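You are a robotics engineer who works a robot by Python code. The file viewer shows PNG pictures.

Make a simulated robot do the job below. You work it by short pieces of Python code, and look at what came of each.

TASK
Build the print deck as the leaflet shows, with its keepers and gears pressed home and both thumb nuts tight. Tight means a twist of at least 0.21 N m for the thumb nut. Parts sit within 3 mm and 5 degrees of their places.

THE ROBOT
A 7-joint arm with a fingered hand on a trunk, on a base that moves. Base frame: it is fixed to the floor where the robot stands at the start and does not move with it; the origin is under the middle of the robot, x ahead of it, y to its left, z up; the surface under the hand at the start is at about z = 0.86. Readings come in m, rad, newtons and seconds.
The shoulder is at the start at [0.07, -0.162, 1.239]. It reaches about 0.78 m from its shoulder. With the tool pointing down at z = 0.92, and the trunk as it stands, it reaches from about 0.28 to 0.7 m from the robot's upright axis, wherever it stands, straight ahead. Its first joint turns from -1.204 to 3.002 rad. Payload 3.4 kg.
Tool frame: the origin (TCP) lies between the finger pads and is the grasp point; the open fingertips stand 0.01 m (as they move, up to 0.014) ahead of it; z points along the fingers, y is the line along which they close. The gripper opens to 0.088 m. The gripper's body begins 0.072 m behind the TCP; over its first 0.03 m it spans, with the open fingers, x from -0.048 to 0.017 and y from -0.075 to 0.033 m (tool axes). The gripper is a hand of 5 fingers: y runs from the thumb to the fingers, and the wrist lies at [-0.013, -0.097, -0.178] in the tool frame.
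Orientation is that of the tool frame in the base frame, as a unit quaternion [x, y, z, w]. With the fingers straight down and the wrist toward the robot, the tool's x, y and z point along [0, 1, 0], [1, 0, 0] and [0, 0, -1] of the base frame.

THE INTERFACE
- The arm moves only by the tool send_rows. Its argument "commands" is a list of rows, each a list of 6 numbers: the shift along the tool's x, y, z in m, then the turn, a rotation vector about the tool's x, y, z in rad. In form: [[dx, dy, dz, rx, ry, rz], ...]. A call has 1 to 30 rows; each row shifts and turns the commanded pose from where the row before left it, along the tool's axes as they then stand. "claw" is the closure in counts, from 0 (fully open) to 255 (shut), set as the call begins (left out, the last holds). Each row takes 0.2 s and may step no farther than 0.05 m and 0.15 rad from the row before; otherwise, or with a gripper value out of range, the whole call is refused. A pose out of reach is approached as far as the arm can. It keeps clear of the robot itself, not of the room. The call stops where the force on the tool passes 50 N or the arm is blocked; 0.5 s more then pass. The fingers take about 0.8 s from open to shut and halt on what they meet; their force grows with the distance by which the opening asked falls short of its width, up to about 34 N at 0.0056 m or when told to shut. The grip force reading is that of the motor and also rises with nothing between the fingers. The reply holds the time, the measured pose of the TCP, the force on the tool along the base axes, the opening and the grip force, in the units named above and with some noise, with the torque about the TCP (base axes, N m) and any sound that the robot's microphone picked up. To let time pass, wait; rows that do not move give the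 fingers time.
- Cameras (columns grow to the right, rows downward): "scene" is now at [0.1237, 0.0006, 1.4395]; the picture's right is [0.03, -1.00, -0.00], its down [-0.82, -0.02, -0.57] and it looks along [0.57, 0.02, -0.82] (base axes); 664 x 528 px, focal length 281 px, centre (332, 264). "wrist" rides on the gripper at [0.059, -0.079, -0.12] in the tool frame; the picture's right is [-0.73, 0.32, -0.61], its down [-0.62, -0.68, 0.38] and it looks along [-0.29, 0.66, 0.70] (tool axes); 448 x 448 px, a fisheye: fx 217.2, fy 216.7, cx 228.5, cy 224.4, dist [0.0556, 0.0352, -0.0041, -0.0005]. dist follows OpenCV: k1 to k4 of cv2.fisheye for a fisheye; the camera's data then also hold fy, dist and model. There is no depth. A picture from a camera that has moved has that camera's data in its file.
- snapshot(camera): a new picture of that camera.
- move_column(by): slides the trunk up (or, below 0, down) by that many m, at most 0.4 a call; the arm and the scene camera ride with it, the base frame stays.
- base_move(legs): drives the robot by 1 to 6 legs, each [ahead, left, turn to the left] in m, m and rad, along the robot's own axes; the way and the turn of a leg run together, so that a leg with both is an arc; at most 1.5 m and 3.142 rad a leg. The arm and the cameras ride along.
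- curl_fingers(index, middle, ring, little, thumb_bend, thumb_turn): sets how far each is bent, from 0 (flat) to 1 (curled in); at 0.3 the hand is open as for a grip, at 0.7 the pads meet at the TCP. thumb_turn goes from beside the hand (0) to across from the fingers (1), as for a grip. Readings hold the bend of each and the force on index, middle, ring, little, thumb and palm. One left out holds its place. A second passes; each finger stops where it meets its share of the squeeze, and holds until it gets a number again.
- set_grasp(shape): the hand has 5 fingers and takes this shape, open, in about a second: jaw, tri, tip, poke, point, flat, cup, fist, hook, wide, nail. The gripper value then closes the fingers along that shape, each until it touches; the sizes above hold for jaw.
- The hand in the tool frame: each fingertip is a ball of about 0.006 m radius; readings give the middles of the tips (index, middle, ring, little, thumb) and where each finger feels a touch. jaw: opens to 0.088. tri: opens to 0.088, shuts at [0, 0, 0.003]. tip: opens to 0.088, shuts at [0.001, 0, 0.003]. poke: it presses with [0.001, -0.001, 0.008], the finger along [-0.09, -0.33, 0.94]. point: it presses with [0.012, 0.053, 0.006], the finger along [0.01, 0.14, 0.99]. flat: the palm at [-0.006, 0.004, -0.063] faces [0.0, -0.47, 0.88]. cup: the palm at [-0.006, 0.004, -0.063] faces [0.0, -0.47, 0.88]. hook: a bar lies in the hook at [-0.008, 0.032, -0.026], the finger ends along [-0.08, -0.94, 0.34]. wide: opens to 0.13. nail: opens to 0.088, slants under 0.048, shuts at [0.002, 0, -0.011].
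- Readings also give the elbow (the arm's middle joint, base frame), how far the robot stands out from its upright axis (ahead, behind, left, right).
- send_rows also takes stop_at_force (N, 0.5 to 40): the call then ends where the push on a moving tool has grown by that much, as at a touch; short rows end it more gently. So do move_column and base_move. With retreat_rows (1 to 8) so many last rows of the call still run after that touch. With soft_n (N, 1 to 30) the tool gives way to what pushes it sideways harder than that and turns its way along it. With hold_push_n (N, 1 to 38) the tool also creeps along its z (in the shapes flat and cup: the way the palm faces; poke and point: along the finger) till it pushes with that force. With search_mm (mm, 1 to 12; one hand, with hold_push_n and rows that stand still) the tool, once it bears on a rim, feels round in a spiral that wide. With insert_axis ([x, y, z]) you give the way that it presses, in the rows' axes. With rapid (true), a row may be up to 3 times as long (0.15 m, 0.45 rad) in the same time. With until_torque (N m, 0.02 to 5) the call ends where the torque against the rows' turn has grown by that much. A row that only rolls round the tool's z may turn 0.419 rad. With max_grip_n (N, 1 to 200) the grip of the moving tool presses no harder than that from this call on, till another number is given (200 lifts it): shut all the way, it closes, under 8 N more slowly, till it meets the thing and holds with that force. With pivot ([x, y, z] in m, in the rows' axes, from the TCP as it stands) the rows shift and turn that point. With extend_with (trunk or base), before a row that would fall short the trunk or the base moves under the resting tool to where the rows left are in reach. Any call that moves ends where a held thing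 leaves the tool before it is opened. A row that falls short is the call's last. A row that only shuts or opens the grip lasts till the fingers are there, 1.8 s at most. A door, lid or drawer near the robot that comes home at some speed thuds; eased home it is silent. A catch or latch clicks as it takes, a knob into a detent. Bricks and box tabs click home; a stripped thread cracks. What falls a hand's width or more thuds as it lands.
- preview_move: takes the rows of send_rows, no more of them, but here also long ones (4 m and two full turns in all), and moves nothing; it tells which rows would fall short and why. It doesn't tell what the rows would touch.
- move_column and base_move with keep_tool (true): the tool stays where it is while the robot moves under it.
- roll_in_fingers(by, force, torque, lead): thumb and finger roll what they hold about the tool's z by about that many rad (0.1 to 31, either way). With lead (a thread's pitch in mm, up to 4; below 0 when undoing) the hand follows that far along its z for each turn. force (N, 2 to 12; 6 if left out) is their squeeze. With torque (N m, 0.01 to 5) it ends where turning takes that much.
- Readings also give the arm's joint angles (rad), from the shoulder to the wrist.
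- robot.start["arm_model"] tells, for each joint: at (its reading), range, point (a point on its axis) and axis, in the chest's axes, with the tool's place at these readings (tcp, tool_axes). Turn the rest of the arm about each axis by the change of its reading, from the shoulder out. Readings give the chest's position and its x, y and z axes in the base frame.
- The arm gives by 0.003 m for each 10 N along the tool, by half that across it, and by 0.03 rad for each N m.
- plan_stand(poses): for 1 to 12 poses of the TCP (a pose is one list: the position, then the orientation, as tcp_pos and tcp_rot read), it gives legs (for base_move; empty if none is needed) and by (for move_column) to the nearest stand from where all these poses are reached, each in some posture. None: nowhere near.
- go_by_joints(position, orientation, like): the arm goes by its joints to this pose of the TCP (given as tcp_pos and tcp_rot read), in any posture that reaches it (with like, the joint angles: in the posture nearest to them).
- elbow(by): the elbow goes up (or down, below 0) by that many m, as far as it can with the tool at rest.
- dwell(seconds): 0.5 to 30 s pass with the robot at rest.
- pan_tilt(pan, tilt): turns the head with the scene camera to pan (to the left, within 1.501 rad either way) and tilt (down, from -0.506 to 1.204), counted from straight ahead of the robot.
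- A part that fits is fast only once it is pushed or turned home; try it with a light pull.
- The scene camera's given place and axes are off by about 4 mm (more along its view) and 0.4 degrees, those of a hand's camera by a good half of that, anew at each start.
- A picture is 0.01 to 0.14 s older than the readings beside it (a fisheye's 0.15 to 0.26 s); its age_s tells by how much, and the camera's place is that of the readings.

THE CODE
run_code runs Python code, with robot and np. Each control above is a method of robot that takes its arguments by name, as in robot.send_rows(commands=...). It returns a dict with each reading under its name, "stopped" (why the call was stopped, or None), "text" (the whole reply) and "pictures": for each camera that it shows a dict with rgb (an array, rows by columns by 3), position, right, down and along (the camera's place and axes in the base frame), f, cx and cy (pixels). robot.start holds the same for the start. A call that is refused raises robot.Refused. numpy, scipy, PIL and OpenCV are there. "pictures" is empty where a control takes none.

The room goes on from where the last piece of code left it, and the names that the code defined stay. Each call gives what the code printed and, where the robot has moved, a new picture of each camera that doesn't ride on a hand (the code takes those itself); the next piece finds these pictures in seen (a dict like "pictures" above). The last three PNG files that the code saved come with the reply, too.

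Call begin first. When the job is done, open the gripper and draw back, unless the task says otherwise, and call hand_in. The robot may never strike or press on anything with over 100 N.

Request:
begin()

```text
The code runs in /workdir/runs/start0.
clock: 0.0
tcp_pos: [0.3959, 0.0052, 1.1724]
tcp_rot: [0.708, 0.706, 0.001, 0.0]
contact_force: [0.1, -0.1, 0.0]
torque: [-0.01, -0.05, -0.01]
gripper_width: 0.0876
finger_force: 0.0
shape: jaw
bend: [0.3, 0.3, 0.3, 0.3, 0.3, 0.97]
finger forces: [0.0, 0.0, 0.1, 0.0, 0.0, 0.1]
fingertips: [[0.0049, 0.0491, 0.0019], [-0.0088, 0.0503, 0.0035], [-0.0226, 0.0499, 0.0003], [-0.0357, 0.0481, -0.0161], [-0.0002, -0.0489, 0.0012]]
joint angles: [2.375, 0.377, -1.929, 2.26, 1.494, -1.246, 1.871]
elbow: [0.2825, -0.2514, 1.4472]
trunk travel left (down, up): [-0.725, 0.215]
robot x, y, heading: [-0.002, -0.0004, 0.0]
stands out: [0.46, 0.261, 0.261, 0.319]
chest position: [0.0011, -0.0012, 1.2394]
chest axes: [[1.0, 0.0, -0.0006], [0.0, 1.0, 0.0011], [0.0006, -0.0011, 1.0]]
head pan, tilt: [0.028, 0.958]
at 0 s; pictures: scene
```

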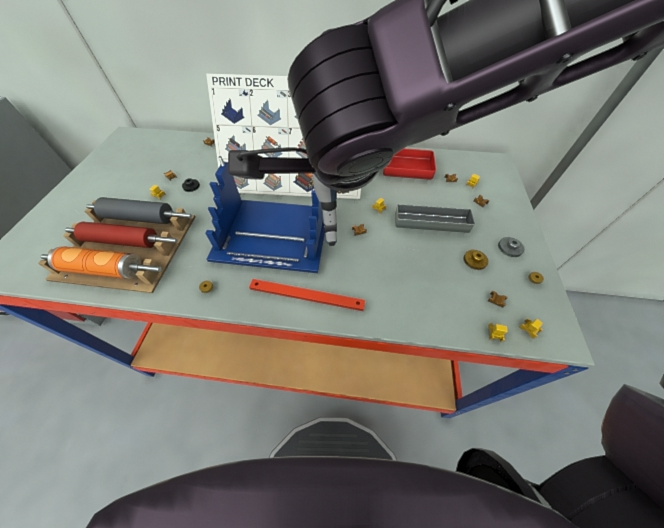

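```python
import numpy as np, cv2, os
from PIL import Image
print(robot.start.keys())
for k,v in robot.start.items():
    if k not in('pictures','text'): print(k,v)
print({k:(v if k!='rgb' else v.shape) for k,v in robot.start['pictures']['scene'].items()})
r=robot.snapshot(camera='wrist')
print(r.keys())
p=r['pictures']['wrist']
print({k:(v if k!='rgb' else v.shape) for k,v in p.items()})
Image.fromarray(p['rgb']).resize((896,896),Image.LANCZOS).save('w.png')
s=robot.start['pictures']['scene']['rgb']
Image.fromarray(s).resize((664*2,528*2),Image.LANCZOS).save('s.png')
print([m for m in dir(robot) if not m.startswith('_')])
```

```text
dict_keys(['stopped', 'text', 'clock', 'tcp_pos', 'tcp_rot', 'contact_force', 'torque', 'gripper_width', 'finger_force', 'shape', 'bend', 'finger forces', 'fingertips', 'joint angles', 'elbow', 'trunk travel left (down, up)', 'robot x, y, heading', 'stands out', 'chest position', 'chest axes', 'head pan, tilt', 'pictures', 'arm_model'])
stopped None
clock 0.0
tcp_pos [0.3959, 0.0052, 1.1724]
tcp_rot [0.708, 0.706, 0.001, 0.0]
contact_force [0.1, -0.1, 0.0]
torque [-0.01, -0.05, -0.01]
gripper_width 0.0876
finger_force 0.0
shape jaw
bend [0.3, 0.3, 0.3, 0.3, 0.3, 0.97]
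finger forces [0.0, 0.0, 0.1, 0.0, 0.0, 0.1]
fingertips [[0.0049, 0.0491, 0.0019], [-0.0088, 0.0503, 0.0035], [-0.0226, 0.0499, 0.0003], [-0.0357, 0.0481, -0.0161], [-0.0002, -0.0489, 0.0012]]
joint angles [2.375, 0.377, -1.929, 2.26, 1.494, -1.246, 1.871]
elbow [0.2825, -0.2514, 1.4472]
trunk travel left (down, up) [-0.725, 0.215]
robot x, y, heading [-0.002, -0.0004, 0.0]
stands out [0.46, 0.261, 0.261, 0.319]
chest position [0.0011, -0.0012, 1.2394]
chest axes [[1.0, 0.0, -0.0006], [0.0, 1.0, 0.0011], [0.0006, -0.0011, 1.0]]
head pan, tilt [0.028, 0.958]
arm_model {'at': [2.37609, 0.37629, -1.92946, 2.26003, 1.49435, -1.24599, 1.87187], 'range': [[-1.15192, 2.96706], [-0.40143, 2.56563], [-2.56563, 2.56563], [0.03491, 2.51327], [-2.86234, 2.86234], [-1.41372, 1.41372], [-3.00197, 3.00197]], 'point': [[0.0693, -0.0938, 0.0001], [0.0693, -0.1604, 0.0002], [0.129, -0.1943, 0.0624], [0.2823, -0.2488, 0.2077], [0.3029, -0.1655, 0.1872], [0.2975, -0.0047, 0.112], [0.3306, -0.0048, 0.0681]], 'axis': [[0.0, -1.0, 0.0011], [0.7215, -0.0007, -0.6925], [0.644, -0.3667, 0.6714], [-0.5863, 0.3272, 0.7411], [-0.0303, 0.9053, -0.4236], [0.7624, 0.295, 0.576], [0.6029, -0.0006, -0.7978]], 'slides': [False, False, False, False, False, False, False], 'tcp': [0.3946, 0.0078, -0.0657], 'tool_axes': [[0.0017, 1.0, 0.0005], [1.0, -0.0017, 0.0014], [0.0014, 0.0004, -1.0]]}
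{'position': array([1.2370e-01, 6.0000e-04, 1.4395e+00]), 'right': array([ 0.0287, -0.9996, -0.0011]), 'down': array([-0.818 , -0.0229, -0.5748]), 'along': array([ 0.5745,  0.0174, -0.8183]), 'f': 280.8, 'cx': 332.0, 'cy': 264.0, 'age_s': 0.024, 'rgb': (528, 664, 3)}
dict_keys(['stopped', 'text', 'taken', 'pictures'])
{'position': array([0.3154, 0.0649, 1.2927]), 'right': array([ 0.3231, -0.7279,  0.6048]), 'down': array([-0.6804, -0.6229, -0.3862]), 'along': array([ 0.6578, -0.2868, -0.6965]), 'f': 217.2, 'cx': 228.5, 'cy': 224.4, 'fy': 216.7, 'dist': array([ 0.0556,  0.0352, -0.0041, -0.0005]), 'model': 'fisheye', 'age_s': 0.232, 'rgb': (448, 448, 3)}
['Refused', 'start']
at 0 s; pictures: w.png, s.png
```

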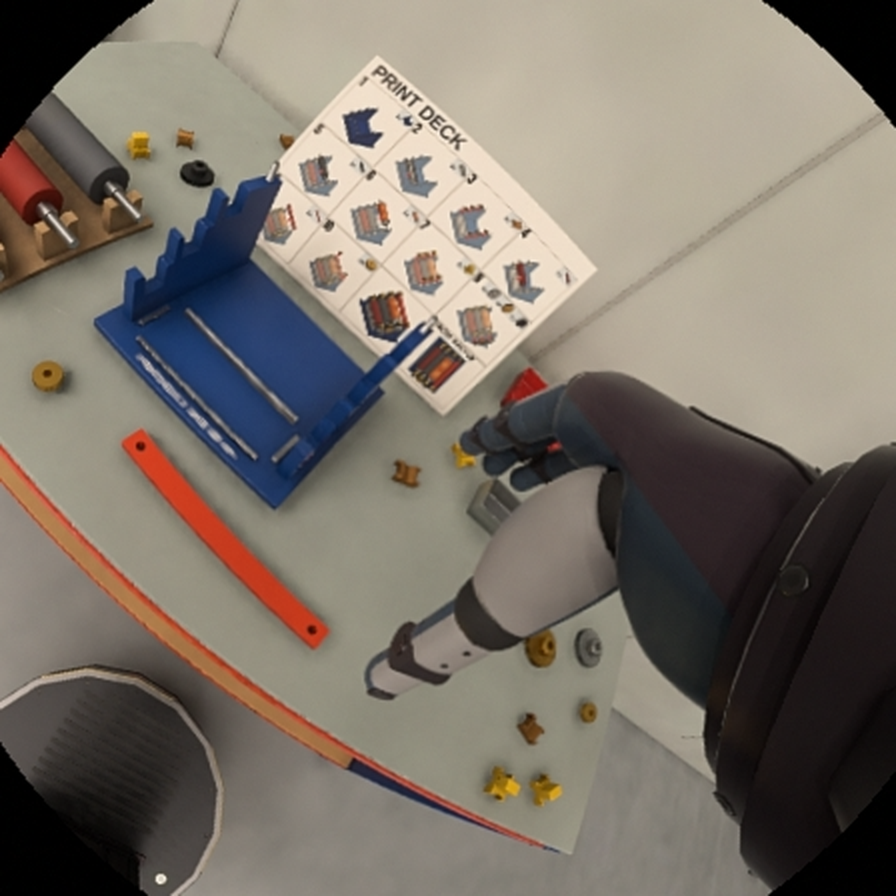

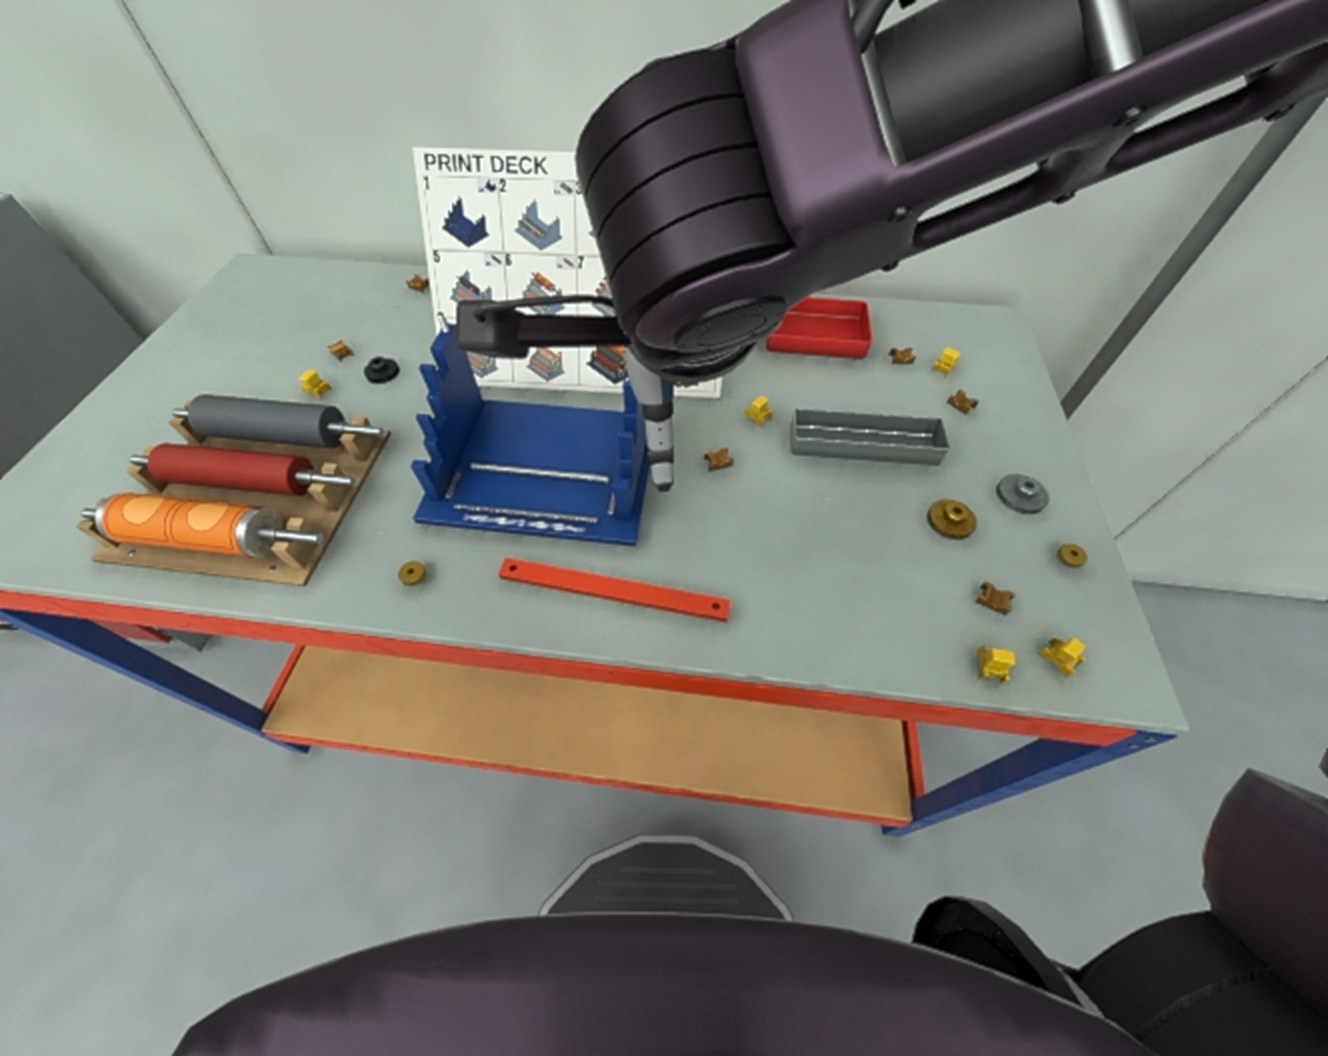

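```python
lib = r'''
import numpy as np, cv2, time
from PIL import Image, ImageDraw
from scipy.spatial.transform import Rotation as Rot
np.set_printoptions(precision=4,suppress=True,linewidth=160)
S={'last':robot.start}
def upd(r):
    if 'tcp_pos' in r: S['last']=r
    return r
def pose(r=None):
    r=r or S['last']
    return np.array(r['tcp_pos'],float), Rot.from_quat(r['tcp_rot']).as_matrix()
def ray(p,u,v):
    x=(u-p['cx'])/p['f']; y=(v-p['cy'])/p.get('fy',p['f'])
    if p.get('model')=='fisheye':
        td=np.hypot(x,y); k=p['dist']; th=td
        for i in range(20):
            f=th*(1+k[0]*th**2+k[1]*th**4+k[2]*th**6+k[3]*th**8)-td
            df=1+3*k[0]*th**2+5*k[1]*th**4+7*k[2]*th**6+9*k[3]*th**8
            th-=f/df
        s=np.sin(th)/max(td,1e-9)
        d=np.array([x*s,y*s,np.cos(th)])
    else:
        d=np.array([x,y,1.]); d/=np.linalg.norm(d)
    return d[0]*np.array(p['right'])+d[1]*np.array(p['down'])+d[2]*np.array(p['along'])
def onz(p,u,v,z):
    d=ray(p,u,v); o=np.array(p['position']); return o+d*(z-o[2])/d[2]
def onplane(p,u,v,p0,n):
    d=ray(p,u,v); o=np.array(p['position']); return o+d*(np.dot(np.array(p0)-o,n)/np.dot(d,n))
def proj(p,P):
    P=np.asarray(P,float); q=P-np.array(p['position'])
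    x=q@np.array(p['right']); y=q@np.array(p['down']); z=q@np.array(p['along'])
    if p.get('model')=='fisheye':
        r=np.hypot(x,y); th=np.arctan2(r,z); k=p['dist']
        td=th*(1+k[0]*th**2+k[1]*th**4+k[2]*th**6+k[3]*th**8)
        s=td/np.maximum(r,1e-9)
        return np.stack([p['cx']+p['f']*x*s,p['cy']+p['fy']*y*s],-1)
    return np.stack([p['cx']+p['f']*x/z,p['cy']+p['f']*y/z],-1)
def tri(obs):
    A=np.zeros((3,3));b=np.zeros(3)
    for p,u,v in obs:
        d=ray(p,u,v);M=np.eye(3)-np.outer(d,d);A+=M;b+=M@np.array(p['position'])
    X=np.linalg.solve(A,b)
    return X,[np.round(proj(p,X)-[u,v],1) for p,u,v in obs]
def snap(c='wrist',n=1):
    if c=='wrist': time.sleep(0.3)
    ps=[robot.snapshot(camera=c)['pictures'][c] for i in range(n)]
    p=dict(ps[-1])
    if n>1: p['rgb']=np.mean([q['rgb'].astype(float) for q in ps],0).round().astype(np.uint8)
    return p
def virt(p,target,fov=40,size=900,up=(0,0,1)):
    # a virtual pinhole picture looking at target
    o=np.array(p['position']); a=np.array(target,float)-o; a/=np.linalg.norm(a)
    r=np.cross(a,np.array(up,float)); r/=np.linalg.norm(r); d=np.cross(a,r)
    W,H=(size,size) if np.isscalar(size) else size
    f=W/2/np.tan(np.radians(fov/2))
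    uu,vv=np.meshgrid(np.arange(W),np.arange(H))
    D=a+((uu-W/2)/f)[...,None]*r+((vv-H/2)/f)[...,None]*d
    m=proj(p,o+D).astype(np.float32)
    img=cv2.remap(p['rgb'],m[...,0],m[...,1],cv2.INTER_CUBIC)
    return dict(position=o,right=r,down=d,along=a,f=f,cx=W/2,cy=H/2,rgb=img)
def save(p,name,scale=1,grid=0,pts=None):
    img=p['rgb'] if isinstance(p,dict) else p
    im=Image.fromarray(img)
    if scale!=1: im=im.resize((int(im.width*scale),int(im.height*scale)),Image.BICUBIC)
    dr=ImageDraw.Draw(im)
    if grid:
        for x in range(0,img.shape[1],grid):
            dr.line([(x*scale,0),(x*scale,8)],fill=(255,255,0)); dr.text((x*scale+2,8),str(x),fill=(255,255,0))
        for y in range(0,img.shape[0],grid):
            dr.line([(0,y*scale),(8,y*scale)],fill=(255,255,0)); dr.text((10,y*scale-4),str(y),fill=(255,255,0))
    if pts is not None:
        for P in pts:
            u,v=(proj(p,P)+0.5)*scale-0.5
            dr.line([(u-5,v),(u+5,v)],fill=(0,255,0)); dr.line([(u,v-5),(u,v+5)],fill=(0,255,0))
    im.save(name)
def ortho(p,c,half,z=None,size=900,ex=(0,-1,0),ey=(-1,0,0)):
    # picture resampled on a plane through c; picture right=ex, down=ey
    c=np.array(c,float); ex=np.array(ex,float); ey=np.array(ey,float)
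    hx,hy=(half,half) if np.isscalar(half) else half
    W=size;H=int(size*hy/hx)
    uu,vv=np.meshgrid(np.linspace(-hx,hx,W),np.linspace(-hy,hy,H))
    P=c+uu[...,None]*ex+vv[...,None]*ey
    m=proj(p,P).astype(np.float32)
    return cv2.remap(p['rgb'],m[...,0],m[...,1],cv2.INTER_CUBIC)
def rows_to(P,R,p0=None,R0=None,step=0.04,rstep=0.13):
    if p0 is None: p0,R0=pose()
    P=np.array(P,float)
    rv=Rot.from_matrix(R0.T@R).as_rotvec()
    n=int(max(1,np.ceil(np.linalg.norm(P-p0)/step),np.ceil(np.linalg.norm(rv)/rstep)))
    rows=[];Rc=R0.copy();dR=Rot.from_rotvec(rv/n).as_matrix()
    for i in range(n):
        rows.append(list(Rc.T@((P-p0)/n))+list(rv/n)); Rc=Rc@dR
    return [[float(x) for x in r] for r in rows]
def brief(r):
    return 'pos %s F %s T %s w %s ff %s stop %s'%(r['tcp_pos'],r['contact_force'],r['torque'],r['gripper_width'],r['finger_force'],r['stopped'])
R_DOWN=np.array([[0,1,0],[1,0,0],[0,0,-1.]]).T
def Rz(a): return Rot.from_euler('z',a,degrees=True).as_matrix()
def Rx(a): return Rot.from_euler('x',a,degrees=True).as_matrix()
def Ry(a): return Rot.from_euler('y',a,degrees=True).as_matrix()
def quat(R): return [float(x) for x in Rot.from_matrix(R).as_quat()]
'''
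open('lib.py','w').write(lib); exec(lib)
s0=robot.start['pictures']['scene']; w0=p
for n,(u,v) in dict(fl=(207.5,260),fr=(318,271),bl=(241,201),leafL=(222,193),leafR=(360,198),nut1=(206,287),nut2=(536,277),tabR=(593,363),tabBR=(508,153),tabBL=(120,127)).items():
    print(n,onz(s0,u,v,0.86))
print(tri([(s0,207,74),(w0,378/2,57/2)]))
print(tri([(s0,206,286),(w0,48/2,375/2)]))
print(tri([(s0,536,277),(w0,589/2,712/2)]))
print(tri([(s0,360,198),(w0,444/2,414/2)]))
print(tri([(s0,256.5,284),(w0,141/2,446/2)]))
print(tri([(s0,358,303),(w0,314/2,630/2)]))
```

```text
fl [0.5341 0.3305 0.86  ]
fr [0.5084 0.047  0.86  ]
bl [0.7534 0.292  0.86  ]
leafL [0.7873 0.358  0.86  ]
leafR [ 0.7764 -0.0646  0.86  ]
nut1 [0.4551 0.3115 0.86  ]
nut2 [ 0.5057 -0.4858  0.86  ]
tabR [ 0.3011 -0.521   0.86  ]
tabBR [ 1.0206 -0.587   0.86  ]
tabBL [1.1509 0.8458 0.86  ]
(array([1.0592, 0.3976, 1.0808]), [array([ 1.1, -0.4]), array([-1. , -0.5])])
(array([0.4361, 0.2889, 0.8958]), [array([1.7, 0.5]), array([-1.3, -1.7])])
(array([ 0.4769, -0.4517,  0.8956]), [array([-1. ,  1.9]), array([ 1.5, -0.9])])
(array([ 0.7141, -0.0574,  0.9102]), [array([-0.5,  1.4]), array([ 1.3, -0.8])])
(array([0.4399, 0.1747, 0.9059]), [array([ 1.2, -0.1]), array([-1.3, -0.8])])
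(array([ 0.3993, -0.0458,  0.9048]), [array([-0.1,  0.1]), array([ 0.2, -0. ])])
at 0 s; pictures: none, as the robot has not moved
```

```python
print(robot.preview_move(commands=rows_to([0.45,-0.3,1.15],R_DOWN))['text'])
r=upd(robot.send_rows(commands=rows_to([0.45,-0.3,1.15],R_DOWN)))
print(r['text']); print(r['pictures'].keys())
s1=snap('scene',4); w1=snap('wrist',2)
save(s1,'s.png',2); save(w1,'w.png',2)
```

```text
every row is in reach
fingertips at the last pose, as now bent (base frame): [[0.499, -0.293, 1.148], [0.5, -0.307, 1.147], [0.5, -0.321, 1.15], [0.498, -0.334, 1.166], [0.4, -0.298, 1.149]]
clock: 2.9
tcp_pos: [0.4496, -0.2977, 1.1501]
tcp_rot: [0.707, 0.707, 0.0, 0.0]
contact_force: [-0.7, 0.5, -0.1]
torque: [-0.03, 0.01, 0.02]
gripper_width: 0.0876
finger_force: 0.1
shape: jaw
bend: [0.3, 0.3, 0.3, 0.3, 0.3, 0.97]
finger forces: [0.0, 0.1, 0.0, 0.0, 0.0, 0.0]
fingertips: [[0.0049, 0.0491, 0.0019], [-0.0088, 0.0503, 0.0035], [-0.0226, 0.0499, 0.0003], [-0.0357, 0.0481, -0.0161], [-0.0002, -0.0489, 0.0012]]
joint angles: [2.45, 1.354, -2.224, 2.122, 1.384, -1.187, 0.787]
elbow: [0.1382, -0.4582, 1.2993]
joints allow a turn about the tool's z of: [0.873, -1.571]
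trunk travel left (down, up): [-0.725, 0.215]
robot x, y, heading: [-0.002, -0.0004, 0.0]
stands out: [0.514, 0.261, 0.261, 0.531]
chest position: [0.0, -0.003, 1.239]
chest axes: [[1.0, 0.0, -0.0002], [0.0, 1.0, 0.0021], [0.0002, -0.0021, 1.0]]
head pan, tilt: [0.028, 0.958]
dict_keys([])
at 3 s; pictures: scene, s.png, w.png
```

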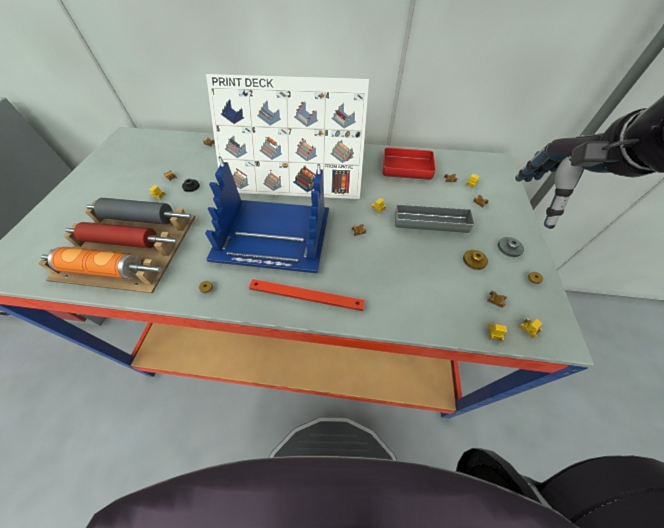

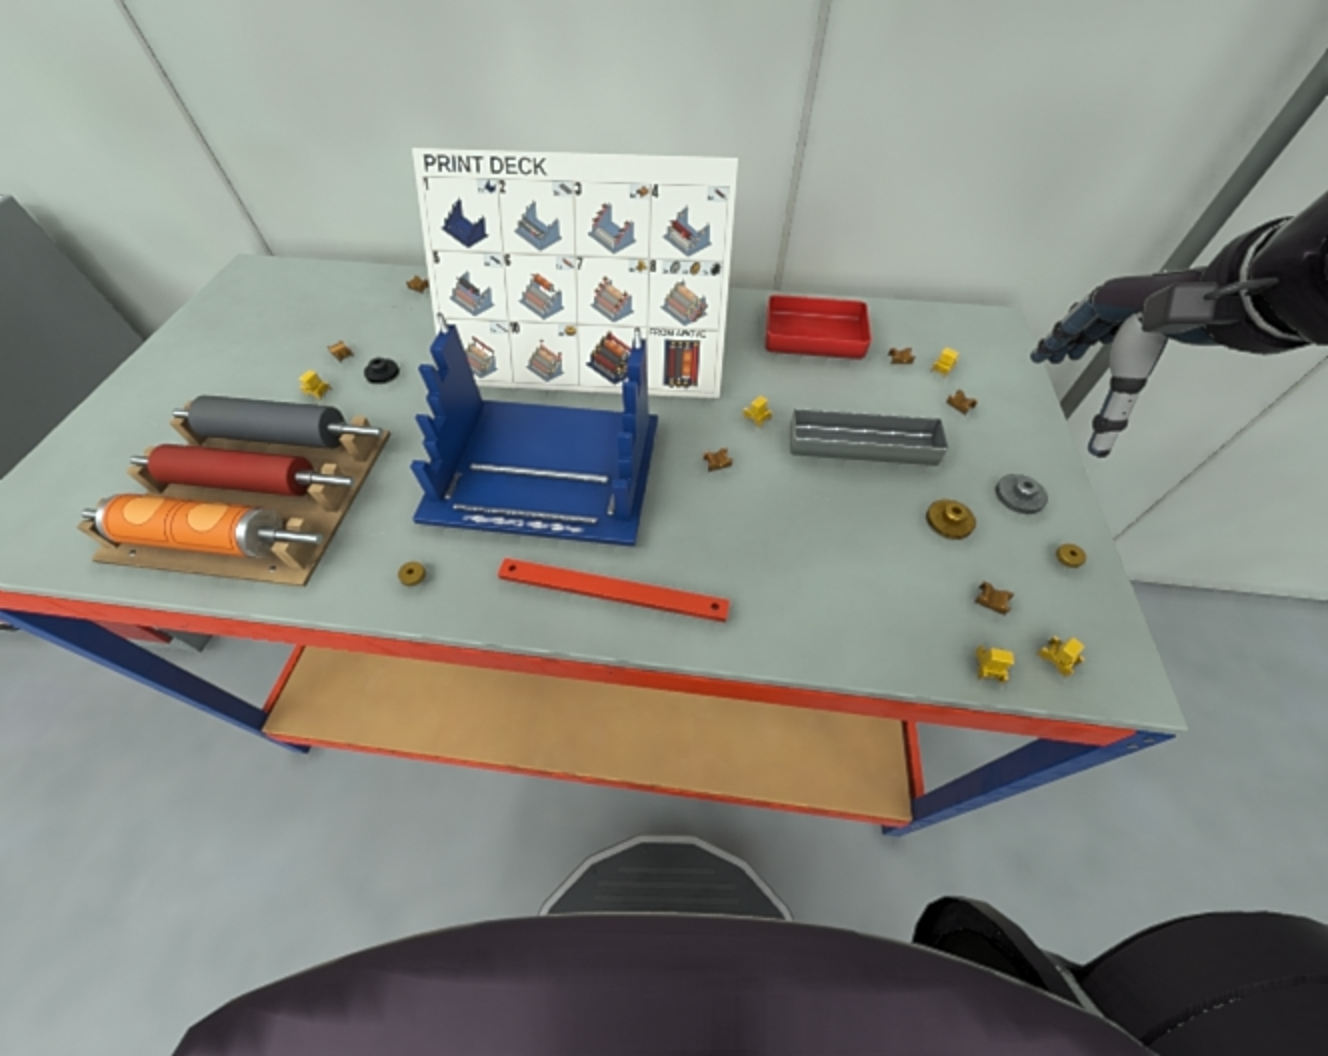

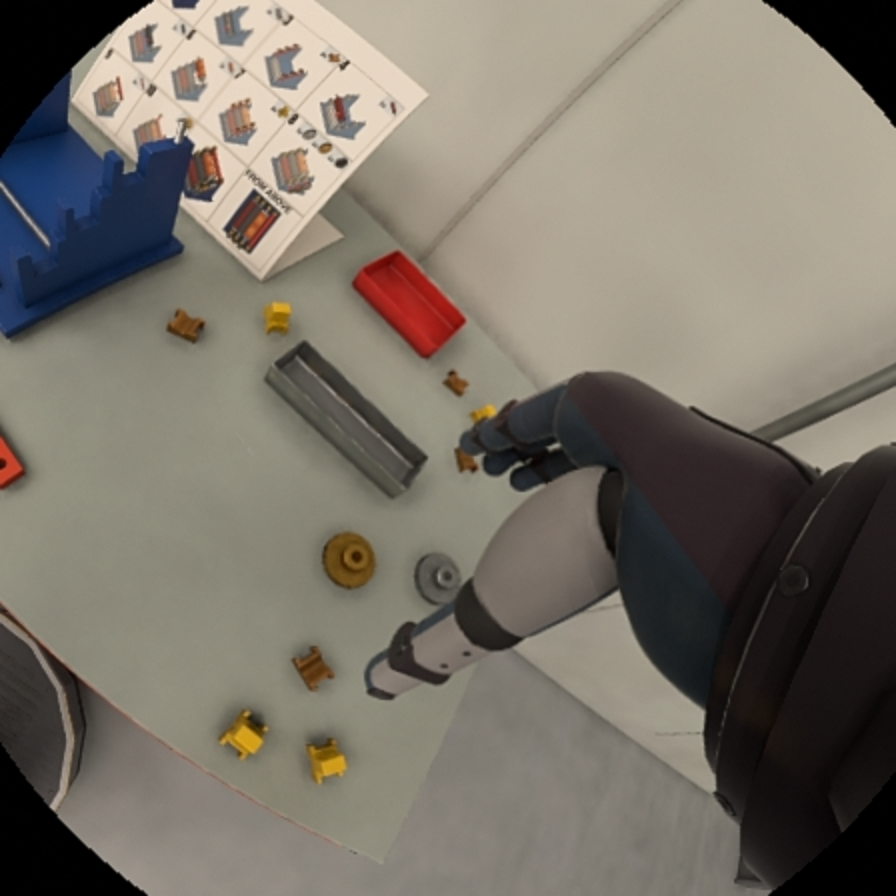

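```python
def h(u,v): return ((u+.5)/2-.5,(v+.5)/2-.5)
print('leaf TR',tri([(s1,*h(738,158)),(w0,*h(597,270)),(w1,*h(429,95))]))
print('leaf BR',tri([(s1,*h(720,397)),(w0,*h(444,414)),(w1,*h(262,280))]))
print('leaf TL',tri([(s1,*h(413,148)),(w0,*h(378,57))]))
print('stud R',tri([(s1,*h(638,329)),(w0,*h(433,320)),(w1,*h(184,121))]))
print('stud L',tri([(s1,*h(440,315)),(w0,*h(276,164))]))
print('tab corner',tri([(s1,*h(1187,728)),(w0,*h(570,852)),(w1,*h(382,862))]))
print('gear',tri([(s1,*h(956,512)),(w1,*h(355,557))]))
print('base FR',tri([(s1,*h(636,540)),(w0,*h(275,503)),(w1,*h(8,333))]))
```

```text
leaf TR (array([ 0.9168, -0.0758,  1.1207]), [array([1.8, 3.4]), array([-0.2, -2.2]), array([ 1. , -1.1])])
leaf BR (array([ 0.7614, -0.0679,  0.8628]), [array([1.2, 2.6]), array([ 0.2, -1.1]), array([ 0.6, -2. ])])
leaf TL (array([1.0669, 0.402 , 1.0792]), [array([ 1.1, -0.2]), array([-0.9, -0.5])])
stud R (array([0.6876, 0.0439, 1.0298]), [array([1.4, 3.5]), array([ 0.8, -2.7]), array([ 0.5, -1.3])])
stud L (array([0.8203, 0.34  , 0.9576]), [array([0.2, 1.6]), array([ 1. , -1.2])])
tab corner (array([ 0.2895, -0.5068,  0.8748]), [array([0.5, 2.8]), array([ 2.1, -0.5]), array([-1.4, -1.9])])
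gear (array([ 0.5319, -0.3416,  0.8997]), [array([2.1, 1.6]), array([-0.6, -3.1])])
base FR (array([0.4944, 0.0444, 0.8738]), [array([0.4, 3. ]), array([ 1.6, -0.7]), array([ 0.3, -2.7])])
at 3 s; pictures: none, as the robot has not moved
```

```python
lib2=r'''
def send(rows,**kw):
    r=None
    rows=[[float(x) for x in q] for q in rows]
    for i in range(0,len(rows),30):
        r=upd(robot.send_rows(commands=rows[i:i+30],**kw))
        if r['stopped']: break
    return r
def goto(P,R=None,step=0.04,rstep=0.13,fix=0,check=True,verbose=True,**kw):
    if R is None: R=pose()[1]
    rows=rows_to(P,R,step=step,rstep=rstep)
    if check and (len(rows)>1):
        t=robot.preview_move(commands=rows_to(P,R,step=1,rstep=0.5))['text']
        if not t.startswith('every row is in reach'):
            raise RuntimeError('NOT IN REACH: '+t)
    r=send(rows,**kw)
    for i in range(fix):
        if r['stopped']: break
        p,Rm=pose()
        if np.linalg.norm(p-P)<0.0004 and Rot.from_matrix(Rm.T@R).magnitude()<0.004: break
        r=send(rows_to(P,R),**kw)
    if verbose: print('goto',brief(r))
    if r['stopped'] and 'stop_at_force' not in kw: raise RuntimeError('STOPPED: '+r['text'])
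    return r
def rel(d,n=None,step=0.04,**kw):
    p,R=pose(); d=np.array(d,float)
    n=n or int(max(1,np.ceil(np.linalg.norm(d)/step)))
    return send([list(R.T@d/n)+[0,0,0]]*n,**kw)
def still(n=1,**kw): return send([[0]*6]*n,**kw)
def prev(P,R): return robot.preview_move(commands=rows_to(P,R,step=1,rstep=0.5))['text']
CAM=np.array([0.059,-0.079,-0.12])
W=[]
def wsnap(n=3):
    p=snap('wrist',n); p['tcp']=pose(); p['id']=len(W); p['q']=S['last']['joint angles']; W.append(p); return p
'''
open('lib2.py','w').write(lib2); exec(lib2)
for pit in (0,20,40,60):
    R=Ry(-pit)@R_DOWN
    for P in ([0.7,0.1,1.15],[0.8,0.1,1.17],[0.8,0.25,1.17]):
        print(pit,P,prev(P,R)[:250].replace('\n',' | '))
```

```text
0 [0.7, 0.1, 1.15] would fall short: row 1 (row 1: the arm is stretched; short by 0.027 m and 0.0 rad; no clear posture reaches the last pose from here; it does with the base 0.1 m ahead and 0.0 to the left; it does with the tool turned by [0.367, -0.367, 0.0] rad abou
0 [0.8, 0.1, 1.17] would fall short: row 1 (row 1: the arm is stretched; short by 0.134 m and 0.0 rad; no clear posture reaches the last pose from here; it does with the base 0.2 m ahead and 0.0 to the left; with extend_with the robot looks for a place from which the r
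0 [0.8, 0.25, 1.17] would fall short: row 1 (row 1: the arm is stretched; short by 0.212 m and 0.0 rad; no clear posture reaches the last pose from here; it does with the base 0.212 m ahead and 0.212 to the left; with extend_with the robot looks for a place from which t
20 [0.7, 0.1, 1.15] every row is in reach | fingertips at the last pose, as now bent (base frame): [[0.746, 0.105, 1.165], [0.748, 0.091, 1.164], [0.747, 0.077, 1.167], [0.739, 0.064, 1.181], [0.653, 0.1, 1.132]]
20 [0.8, 0.1, 1.17] would fall short: row 1 (row 1: the arm is stretched; short by 0.076 m and 0.052 rad; no clear posture reaches the last pose from here; it does with the base 0.2 m ahead and 0.0 to the left; with extend_with the robot looks for a place from which the
20 [0.8, 0.25, 1.17] would fall short: row 1 (row 1: joint 2 at its end (1 is at the shoulder); short by 0.162 m and 0.087 rad; no clear posture reaches the last pose from here; it does with the base 0.141 m ahead and 0.141 to the left; with extend_with the robot looks f
40 [0.7, 0.1, 1.15] every row is in reach | fingertips at the last pose, as now bent (base frame): [[0.739, 0.105, 1.18], [0.74, 0.091, 1.18], [0.738, 0.077, 1.182], [0.726, 0.064, 1.193], [0.662, 0.1, 1.117]]
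40 [0.8, 0.1, 1.17] would fall short: row 2 (row 2: the arm is stretched; short by 0.029 m and 0.035 rad; no clear posture reaches the last pose from here; it does with the base 0.1 m ahead and 0.0 to the left; with extend_with the robot looks for a place from which the
40 [0.8, 0.25, 1.17] would fall short: row 2 (row 2: joint 2 at its end (1 is at the shoulder); short by 0.12 m and 0.14 rad; no clear posture reaches the last pose from here; it does with the base 0.2 m ahead and 0.0 to the left; with extend_with the robot looks for a p
60 [0.7, 0.1, 1.15] every row is in reach | fingertips at the last pose, as now bent (base frame): [[0.726, 0.105, 1.191], [0.727, 0.091, 1.192], [0.725, 0.077, 1.193], [0.71, 0.064, 1.2], [0.676, 0.1, 1.106]]
60 [0.8, 0.1, 1.17] would fall short: row 3 (row 3: the arm is stretched; short by 0.015 m and 0.035 rad; no clear posture reaches the last pose from here; it does with the base 0.1 m ahead and 0.0 to the left; with extend_with the robot looks for a place from which the
60 [0.8, 0.25, 1.17] would fall short: row 3 (row 3: joint 2 at its end (1 is at the shoulder); short by 0.102 m and 0.157 rad; no clear posture reaches the last pose from here; it does with the base 0.141 m ahead and 0.141 to the left; with extend_with the robot looks f
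at 3 s; pictures: scene
```

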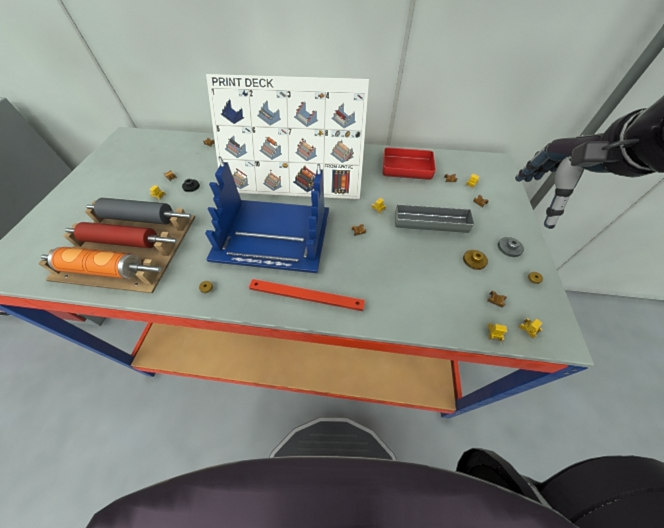

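```python
for u,v in [(0,294),(200,317),(400,341),(593,363)]: print(onz(s1,u,v,0.86))
r=upd(robot.pan_tilt(pan=1.0,tilt=0.9)); a=snap('scene',2)
r=upd(robot.pan_tilt(pan=-1.0,tilt=0.9)); b=snap('scene',2)
r=upd(robot.pan_tilt(pan=0.3,tilt=0.8)); s2=snap('scene',4)
save(a,'a.png',1.5); save(b,'b.png',1.5)
```

```text
[0.4231 0.7912 0.86  ]
[0.3782 0.3023 0.86  ]
[ 0.3356 -0.1376  0.86  ]
[ 0.3008 -0.5221  0.86  ]
at 9 s; pictures: scene, a.png, b.png
```

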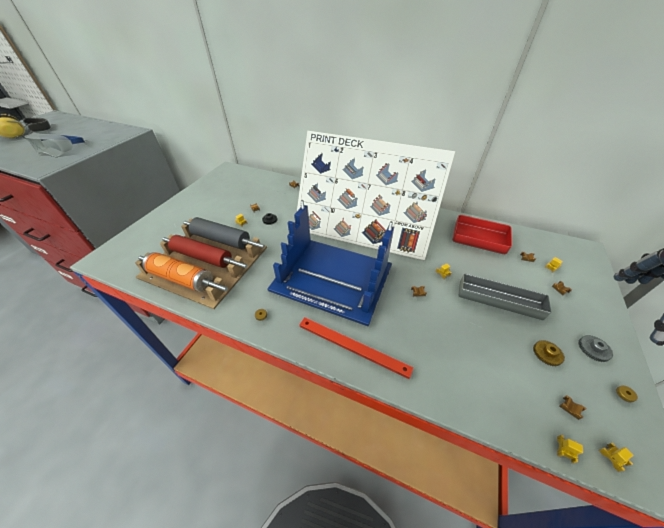

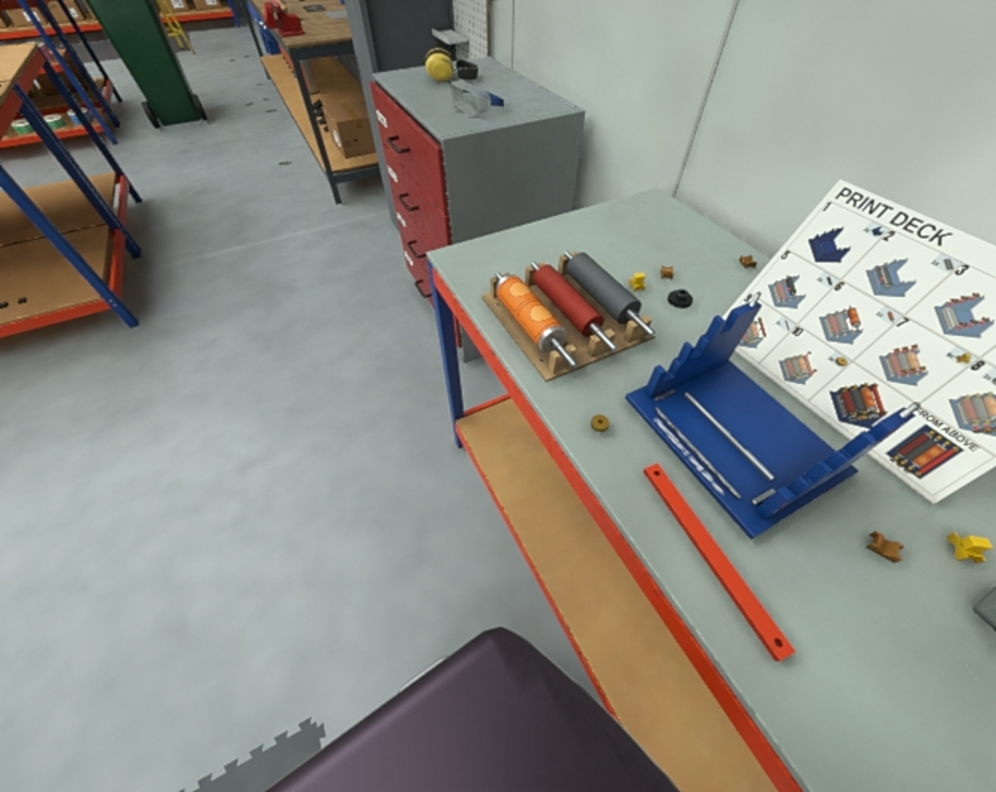

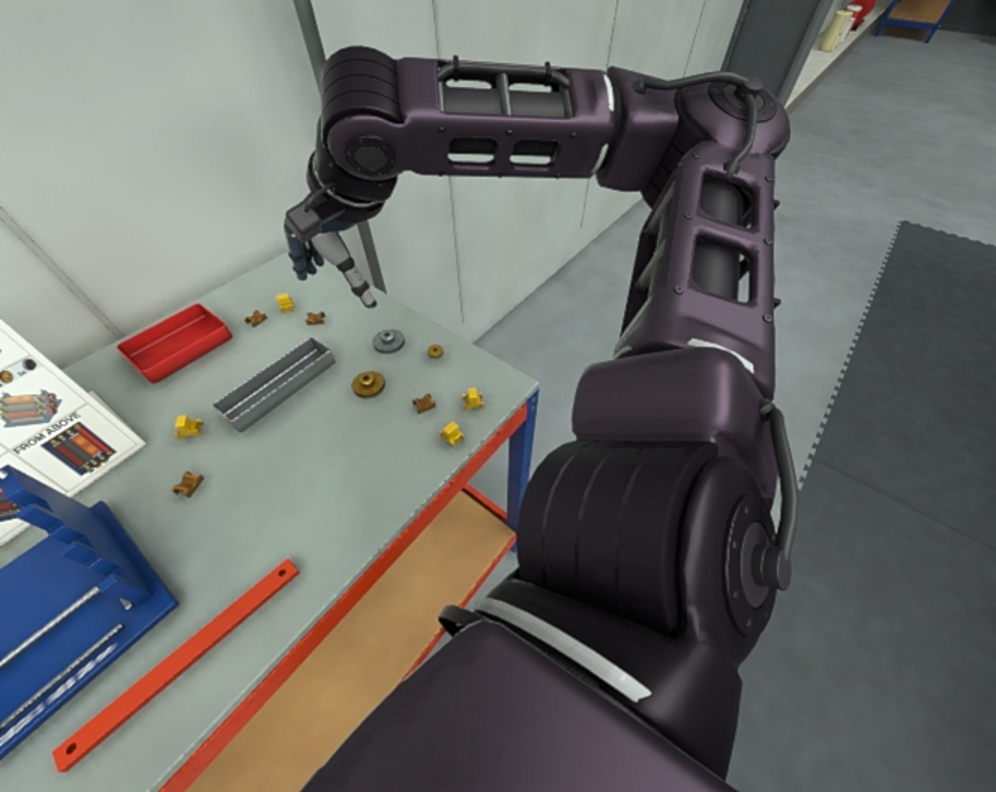

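```python
lib3=r'''
TH=np.radians(-5.35)
TX=np.array([np.cos(TH),np.sin(TH),0]); TY=np.array([-np.sin(TH),np.cos(TH),0])
def base(): return np.array(S['last']['robot x, y, heading'],float)
def drive(a,l,hd=None,**kw):
    # a: along table normal, l: along table edge (world origin)
    x,y,t=base(); hd=TH if hd is None else hd
    tgt=a*TX+l*TY; d=tgt[:2]-[x,y]
    legs=[]
    if abs(hd-t)>0.01:
        legs.append([0,0,float(hd-t)]); t=hd
    legs.append([float(d[0]*np.cos(t)+d[1]*np.sin(t)),float(-d[0]*np.sin(t)+d[1]*np.cos(t)),0])
    r=upd(robot.base_move(legs=legs,**kw)); b=base()
    print('drive',r['stopped'],'a,l,hd',round(b[:2]@TX[:2],4),round(b[:2]@TY[:2],4),round(np.degrees(b[2]),2),brief(r))
    return r
'''
open('lib3.py','w').write(lib3); exec(lib3)
r=drive(0.03,0.40); print(r['text'])
r=upd(robot.pan_tilt(pan=0.0,tilt=0.9)); s3=snap('scene',4); save(s3,'s.png',2)
```

```text
drive None a,l,hd 0.0338 0.4035 -5.33 pos [0.4891, 0.0603, 1.1502] F [-0.4, -0.2, -0.4] T [-0.01, 0.0, -0.01] w 0.0876 ff 0.0 stop None
clock: 12.2
tcp_pos: [0.4891, 0.0603, 1.1502]
tcp_rot: [0.738, 0.675, 0.0, -0.001]
contact_force: [-0.4, -0.2, -0.4]
torque: [-0.01, 0.0, -0.01]
gripper_width: 0.0876
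finger_force: 0.0
shape: jaw
bend: [0.3, 0.3, 0.3, 0.3, 0.3, 0.97]
finger forces: [0.0, 0.1, 0.0, 0.0, 0.1, 0.1]
fingertips: [[0.0049, 0.0491, 0.0019], [-0.0088, 0.0503, 0.0035], [-0.0226, 0.0499, 0.0003], [-0.0357, 0.0481, -0.0161], [-0.0002, -0.0489, 0.0012]]
joint angles: [2.45, 1.351, -2.222, 2.121, 1.384, -1.187, 0.787]
elbow: [0.1661, -0.0693, 1.2967]
trunk travel left (down, up): [-0.726, 0.214]
robot x, y, heading: [0.0713, 0.3986, -0.093]
stands out: [0.514, 0.261, 0.261, 0.53]
chest position: [0.0708, 0.3957, 1.2394]
chest axes: [[0.9958, -0.0921, -0.0003], [0.0921, 0.9957, 0.0017], [0.0001, -0.0017, 1.0]]
head pan, tilt: [0.302, 0.801]
at 13 s; pictures: scene, s.png
```

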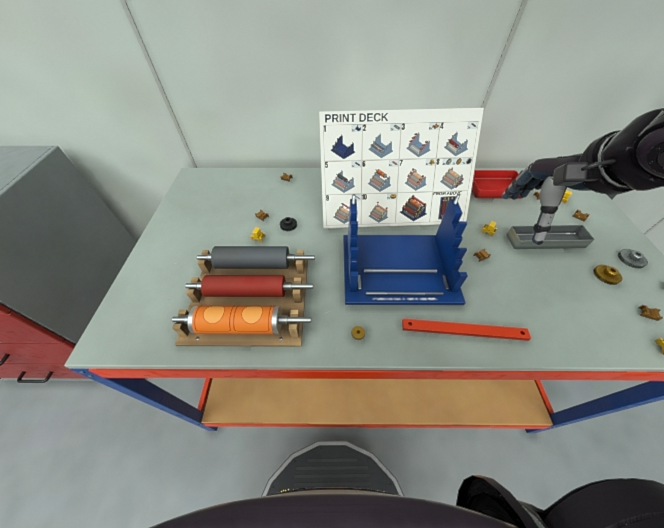

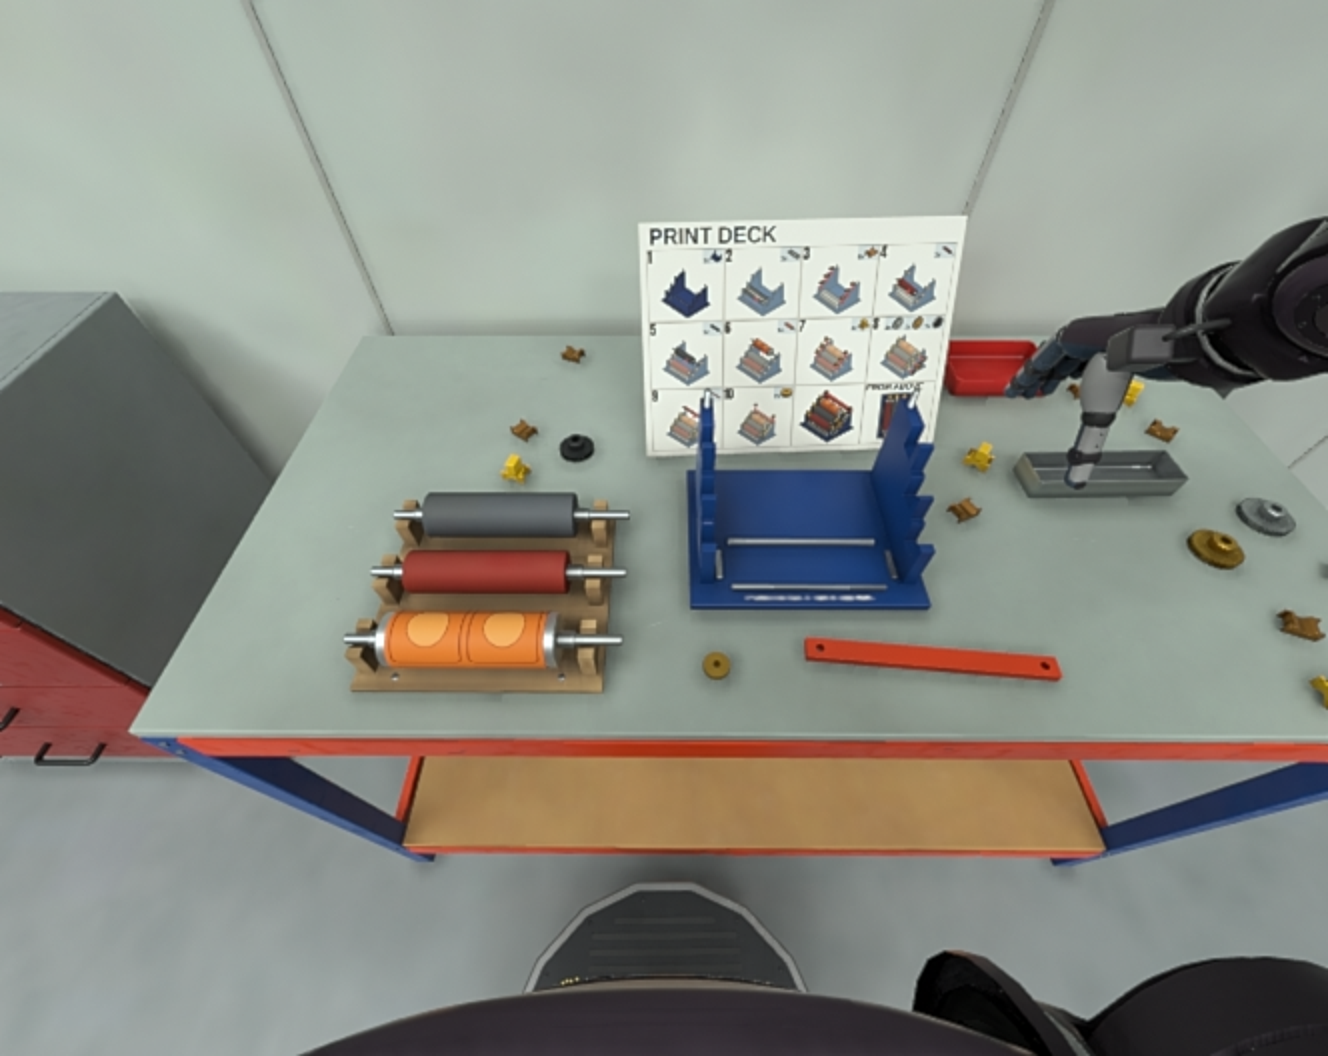

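```python
lib4=r'''
RT=Rz(np.degrees(TH))
def toT(p):
    if p.get('T'): return p
    q=dict(p)
    for k in ('position','right','down','along'): q[k]=RT.T@np.array(p[k],float)
    q['T']=True
    return q
def pose(r=None):
    r=r or S['last']
    return RT.T@np.array(r['tcp_pos'],float), RT.T@Rot.from_quat(r['tcp_rot']).as_matrix()
def force(r=None):
    r=r or S['last']; return RT.T@np.array(r['contact_force'],float)
def torque(r=None):
    r=r or S['last']; return RT.T@np.array(r['torque'],float)
def snap(c='wrist',n=1):
    if c=='wrist': time.sleep(0.3)
    ps=[robot.snapshot(camera=c)['pictures'][c] for i in range(n)]
    p=dict(ps[-1])
    if n>1:
        p['rgb']=np.mean([q['rgb'].astype(float) for q in ps],0).round().astype(np.uint8)
        for k in ('position','right','down','along'): p[k]=np.mean([q[k] for q in ps],0)
    return toT(p)
def brief(r):
    return 'pos %s F %s T %s w %s ff %s stop %s'%(pose(r)[0],force(r).round(1),torque(r).round(2),r['gripper_width'],r['finger_force'],r['stopped'])
def wpose(P,R): return [float(x) for x in RT@np.array(P)]+quat(RT@R)
def gj(P,R,like=None):
    w=wpose(P,R); kw={} if like is None else dict(like=[float(x) for x in like])
    r=upd(robot.go_by_joints(position=w[:3],orientation=w[3:],**kw)); print('gj',brief(r),r['joint angles']); return r
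'''
open('lib4.py','w').write(lib4); exec(lib4)
s0,s1,s2,s3,w0,w1=[toT(x) for x in (s0,s1,s2,s3,w0,w1)]
for n,a,b in [('leaf TL',(413,148),(638,223)),('leaf TR',(738,158),(968,215)),('stud R',(638,329),(917,391)),('stud L',(440,315),(708,391)),
  ('base FR',(636,540),(929,605)),('base FL',(415,519),(691,605)),('nut',(412,572),(716,664)),('barL',(513,568),(820,648)),('barR',(715,606),(1047,665)),('leaf BL',(444,386),(647,456)),('gear',(956,512),(1224,542)),('blackgear',(381,364),(577,440))]:
    print(n,tri([(s1,*h(*a)),(s3,*h(*b))]))
```

```text
leaf TL (array([0.8984, 0.4345, 1.13  ]), [array([-0.1, -0.4]), array([0.1, 0.4])])
leaf TR (array([0.9153, 0.0152, 1.1314]), [array([ 0.1, -0.6]), array([-0.1,  0.6])])
stud R (array([0.6834, 0.1113, 1.0371]), [array([ 0. , -0.1]), array([-0. ,  0.1])])
stud L (array([0.6827, 0.3512, 1.0374]), [array([-0. , -0.3]), array([0. , 0.3])])
base FR (array([0.4968, 0.0923, 0.8742]), [array([ 0.1, -0.2]), array([-0. ,  0.2])])
base FL (array([0.4951, 0.3705, 0.8754]), [array([ 0.1, -0.5]), array([-0. ,  0.6])])
nut (array([0.4214, 0.3454, 0.8749]), [array([ 0.2, -0.6]), array([-0. ,  0.7])])
barL (array([0.4405, 0.2294, 0.8753]), [array([ 0.1, -0.5]), array([-0. ,  0.6])])
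barR (array([ 0.4178, -0.0092,  0.8796]), [array([ 0.2, -0.8]), array([-0. ,  0.8])])
leaf BL (array([0.7494, 0.4273, 0.8666]), [array([ 0. , -0.9]), array([-0.,  1.])])
gear (array([ 0.5811, -0.2962,  0.8831]), [array([ 0.2, -0.5]), array([-0.2,  0.6])])
blackgear (array([0.7684, 0.5294, 0.8819]), [array([-0. , -0.6]), array([0. , 0.6])])
at 13 s; pictures: none, as the robot has not moved
```

```python
LTL=np.array([0.8984,0.4345,1.13]);LTR=np.array([0.9153,0.0152,1.131]);LBL=np.array([0.7494,0.4273,0.8666])
lex=(LTR-LTL)/np.linalg.norm(LTR-LTL); ley=LBL-LTL; ley-=lex*(ley@lex); LH=np.linalg.norm(ley); ley/=LH; ln=np.cross(ley,lex); print(ln,LH)
def ldist(P): return (np.array(P)-LTL)@ln
r=upd(robot.set_grasp(shape='fist'))
R=Ry(-30)@R_DOWN
goto([0.6,0.2,1.2],R)
P=np.array([0.81,0.27,1.13]); print(ldist(P), P+R@CAM, ldist(P+R@CAM), P+R@[-0.013,-0.097,-0.178])
print(prev(P,R))
```

```text
[-0.8695 -0.0339  0.4928] 0.30270791168746153
goto pos [0.6034 0.2007 1.1998] F [-0.3  0.3 -0.5] T [-0.01 -0.01  0.  ] w 0.0807 ff 0.0 stop None
0.08243487829978557 [0.6816 0.329  1.1944] 0.22383994693260167 [0.637  0.257  1.2357]
every row is in reach
fingertips at the last pose, as now bent (base frame): [[0.802, 0.201, 1.172], [0.799, 0.188, 1.17], [0.794, 0.176, 1.172], [0.792, 0.166, 1.176], [0.835, 0.209, 1.154]]
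at 17 s; pictures: scene
```

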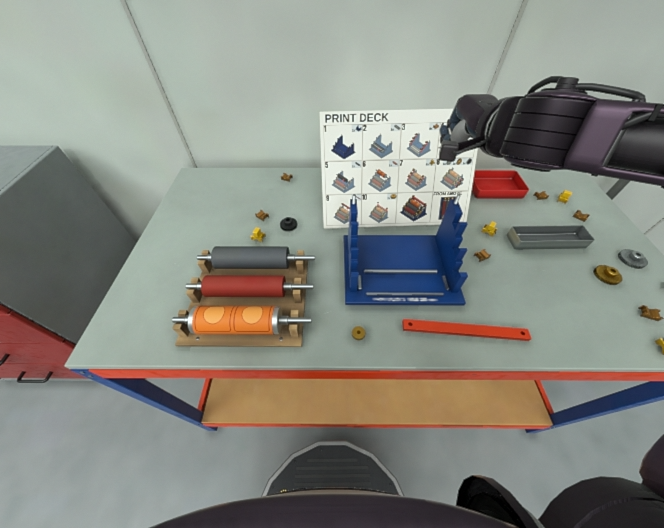

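```python
def leaf(p,u0=0,u1=0.42,v0=0,v1=0.303,size=1260):
    c=LTL+lex*(u0+u1)/2+ley*(v0+v1)/2
    return ortho(p,c,((u1-u0)/2,(v1-v0)/2),size=size,ex=lex,ey=ley)
goto([0.76,0.25,1.15],R)
goto([0.81,0.25,1.10],R,stop_at_force=3)
a=wsnap(4); save(a,'w.png',2); save(leaf(a),'l.png')
```

```text
goto pos [0.7585 0.2486 1.151 ] F [-0.5  0.2 -0.2] T [ 0.03  0.   -0.03] w 0.0807 ff 0.0 stop None
goto pos [0.8094 0.2526 1.0995] F [-0.6  0.3 -0.1] T [0.01 0.01 0.02] w 0.0807 ff 0.0 stop None
at 22 s; pictures: scene, w.png, l.png
```

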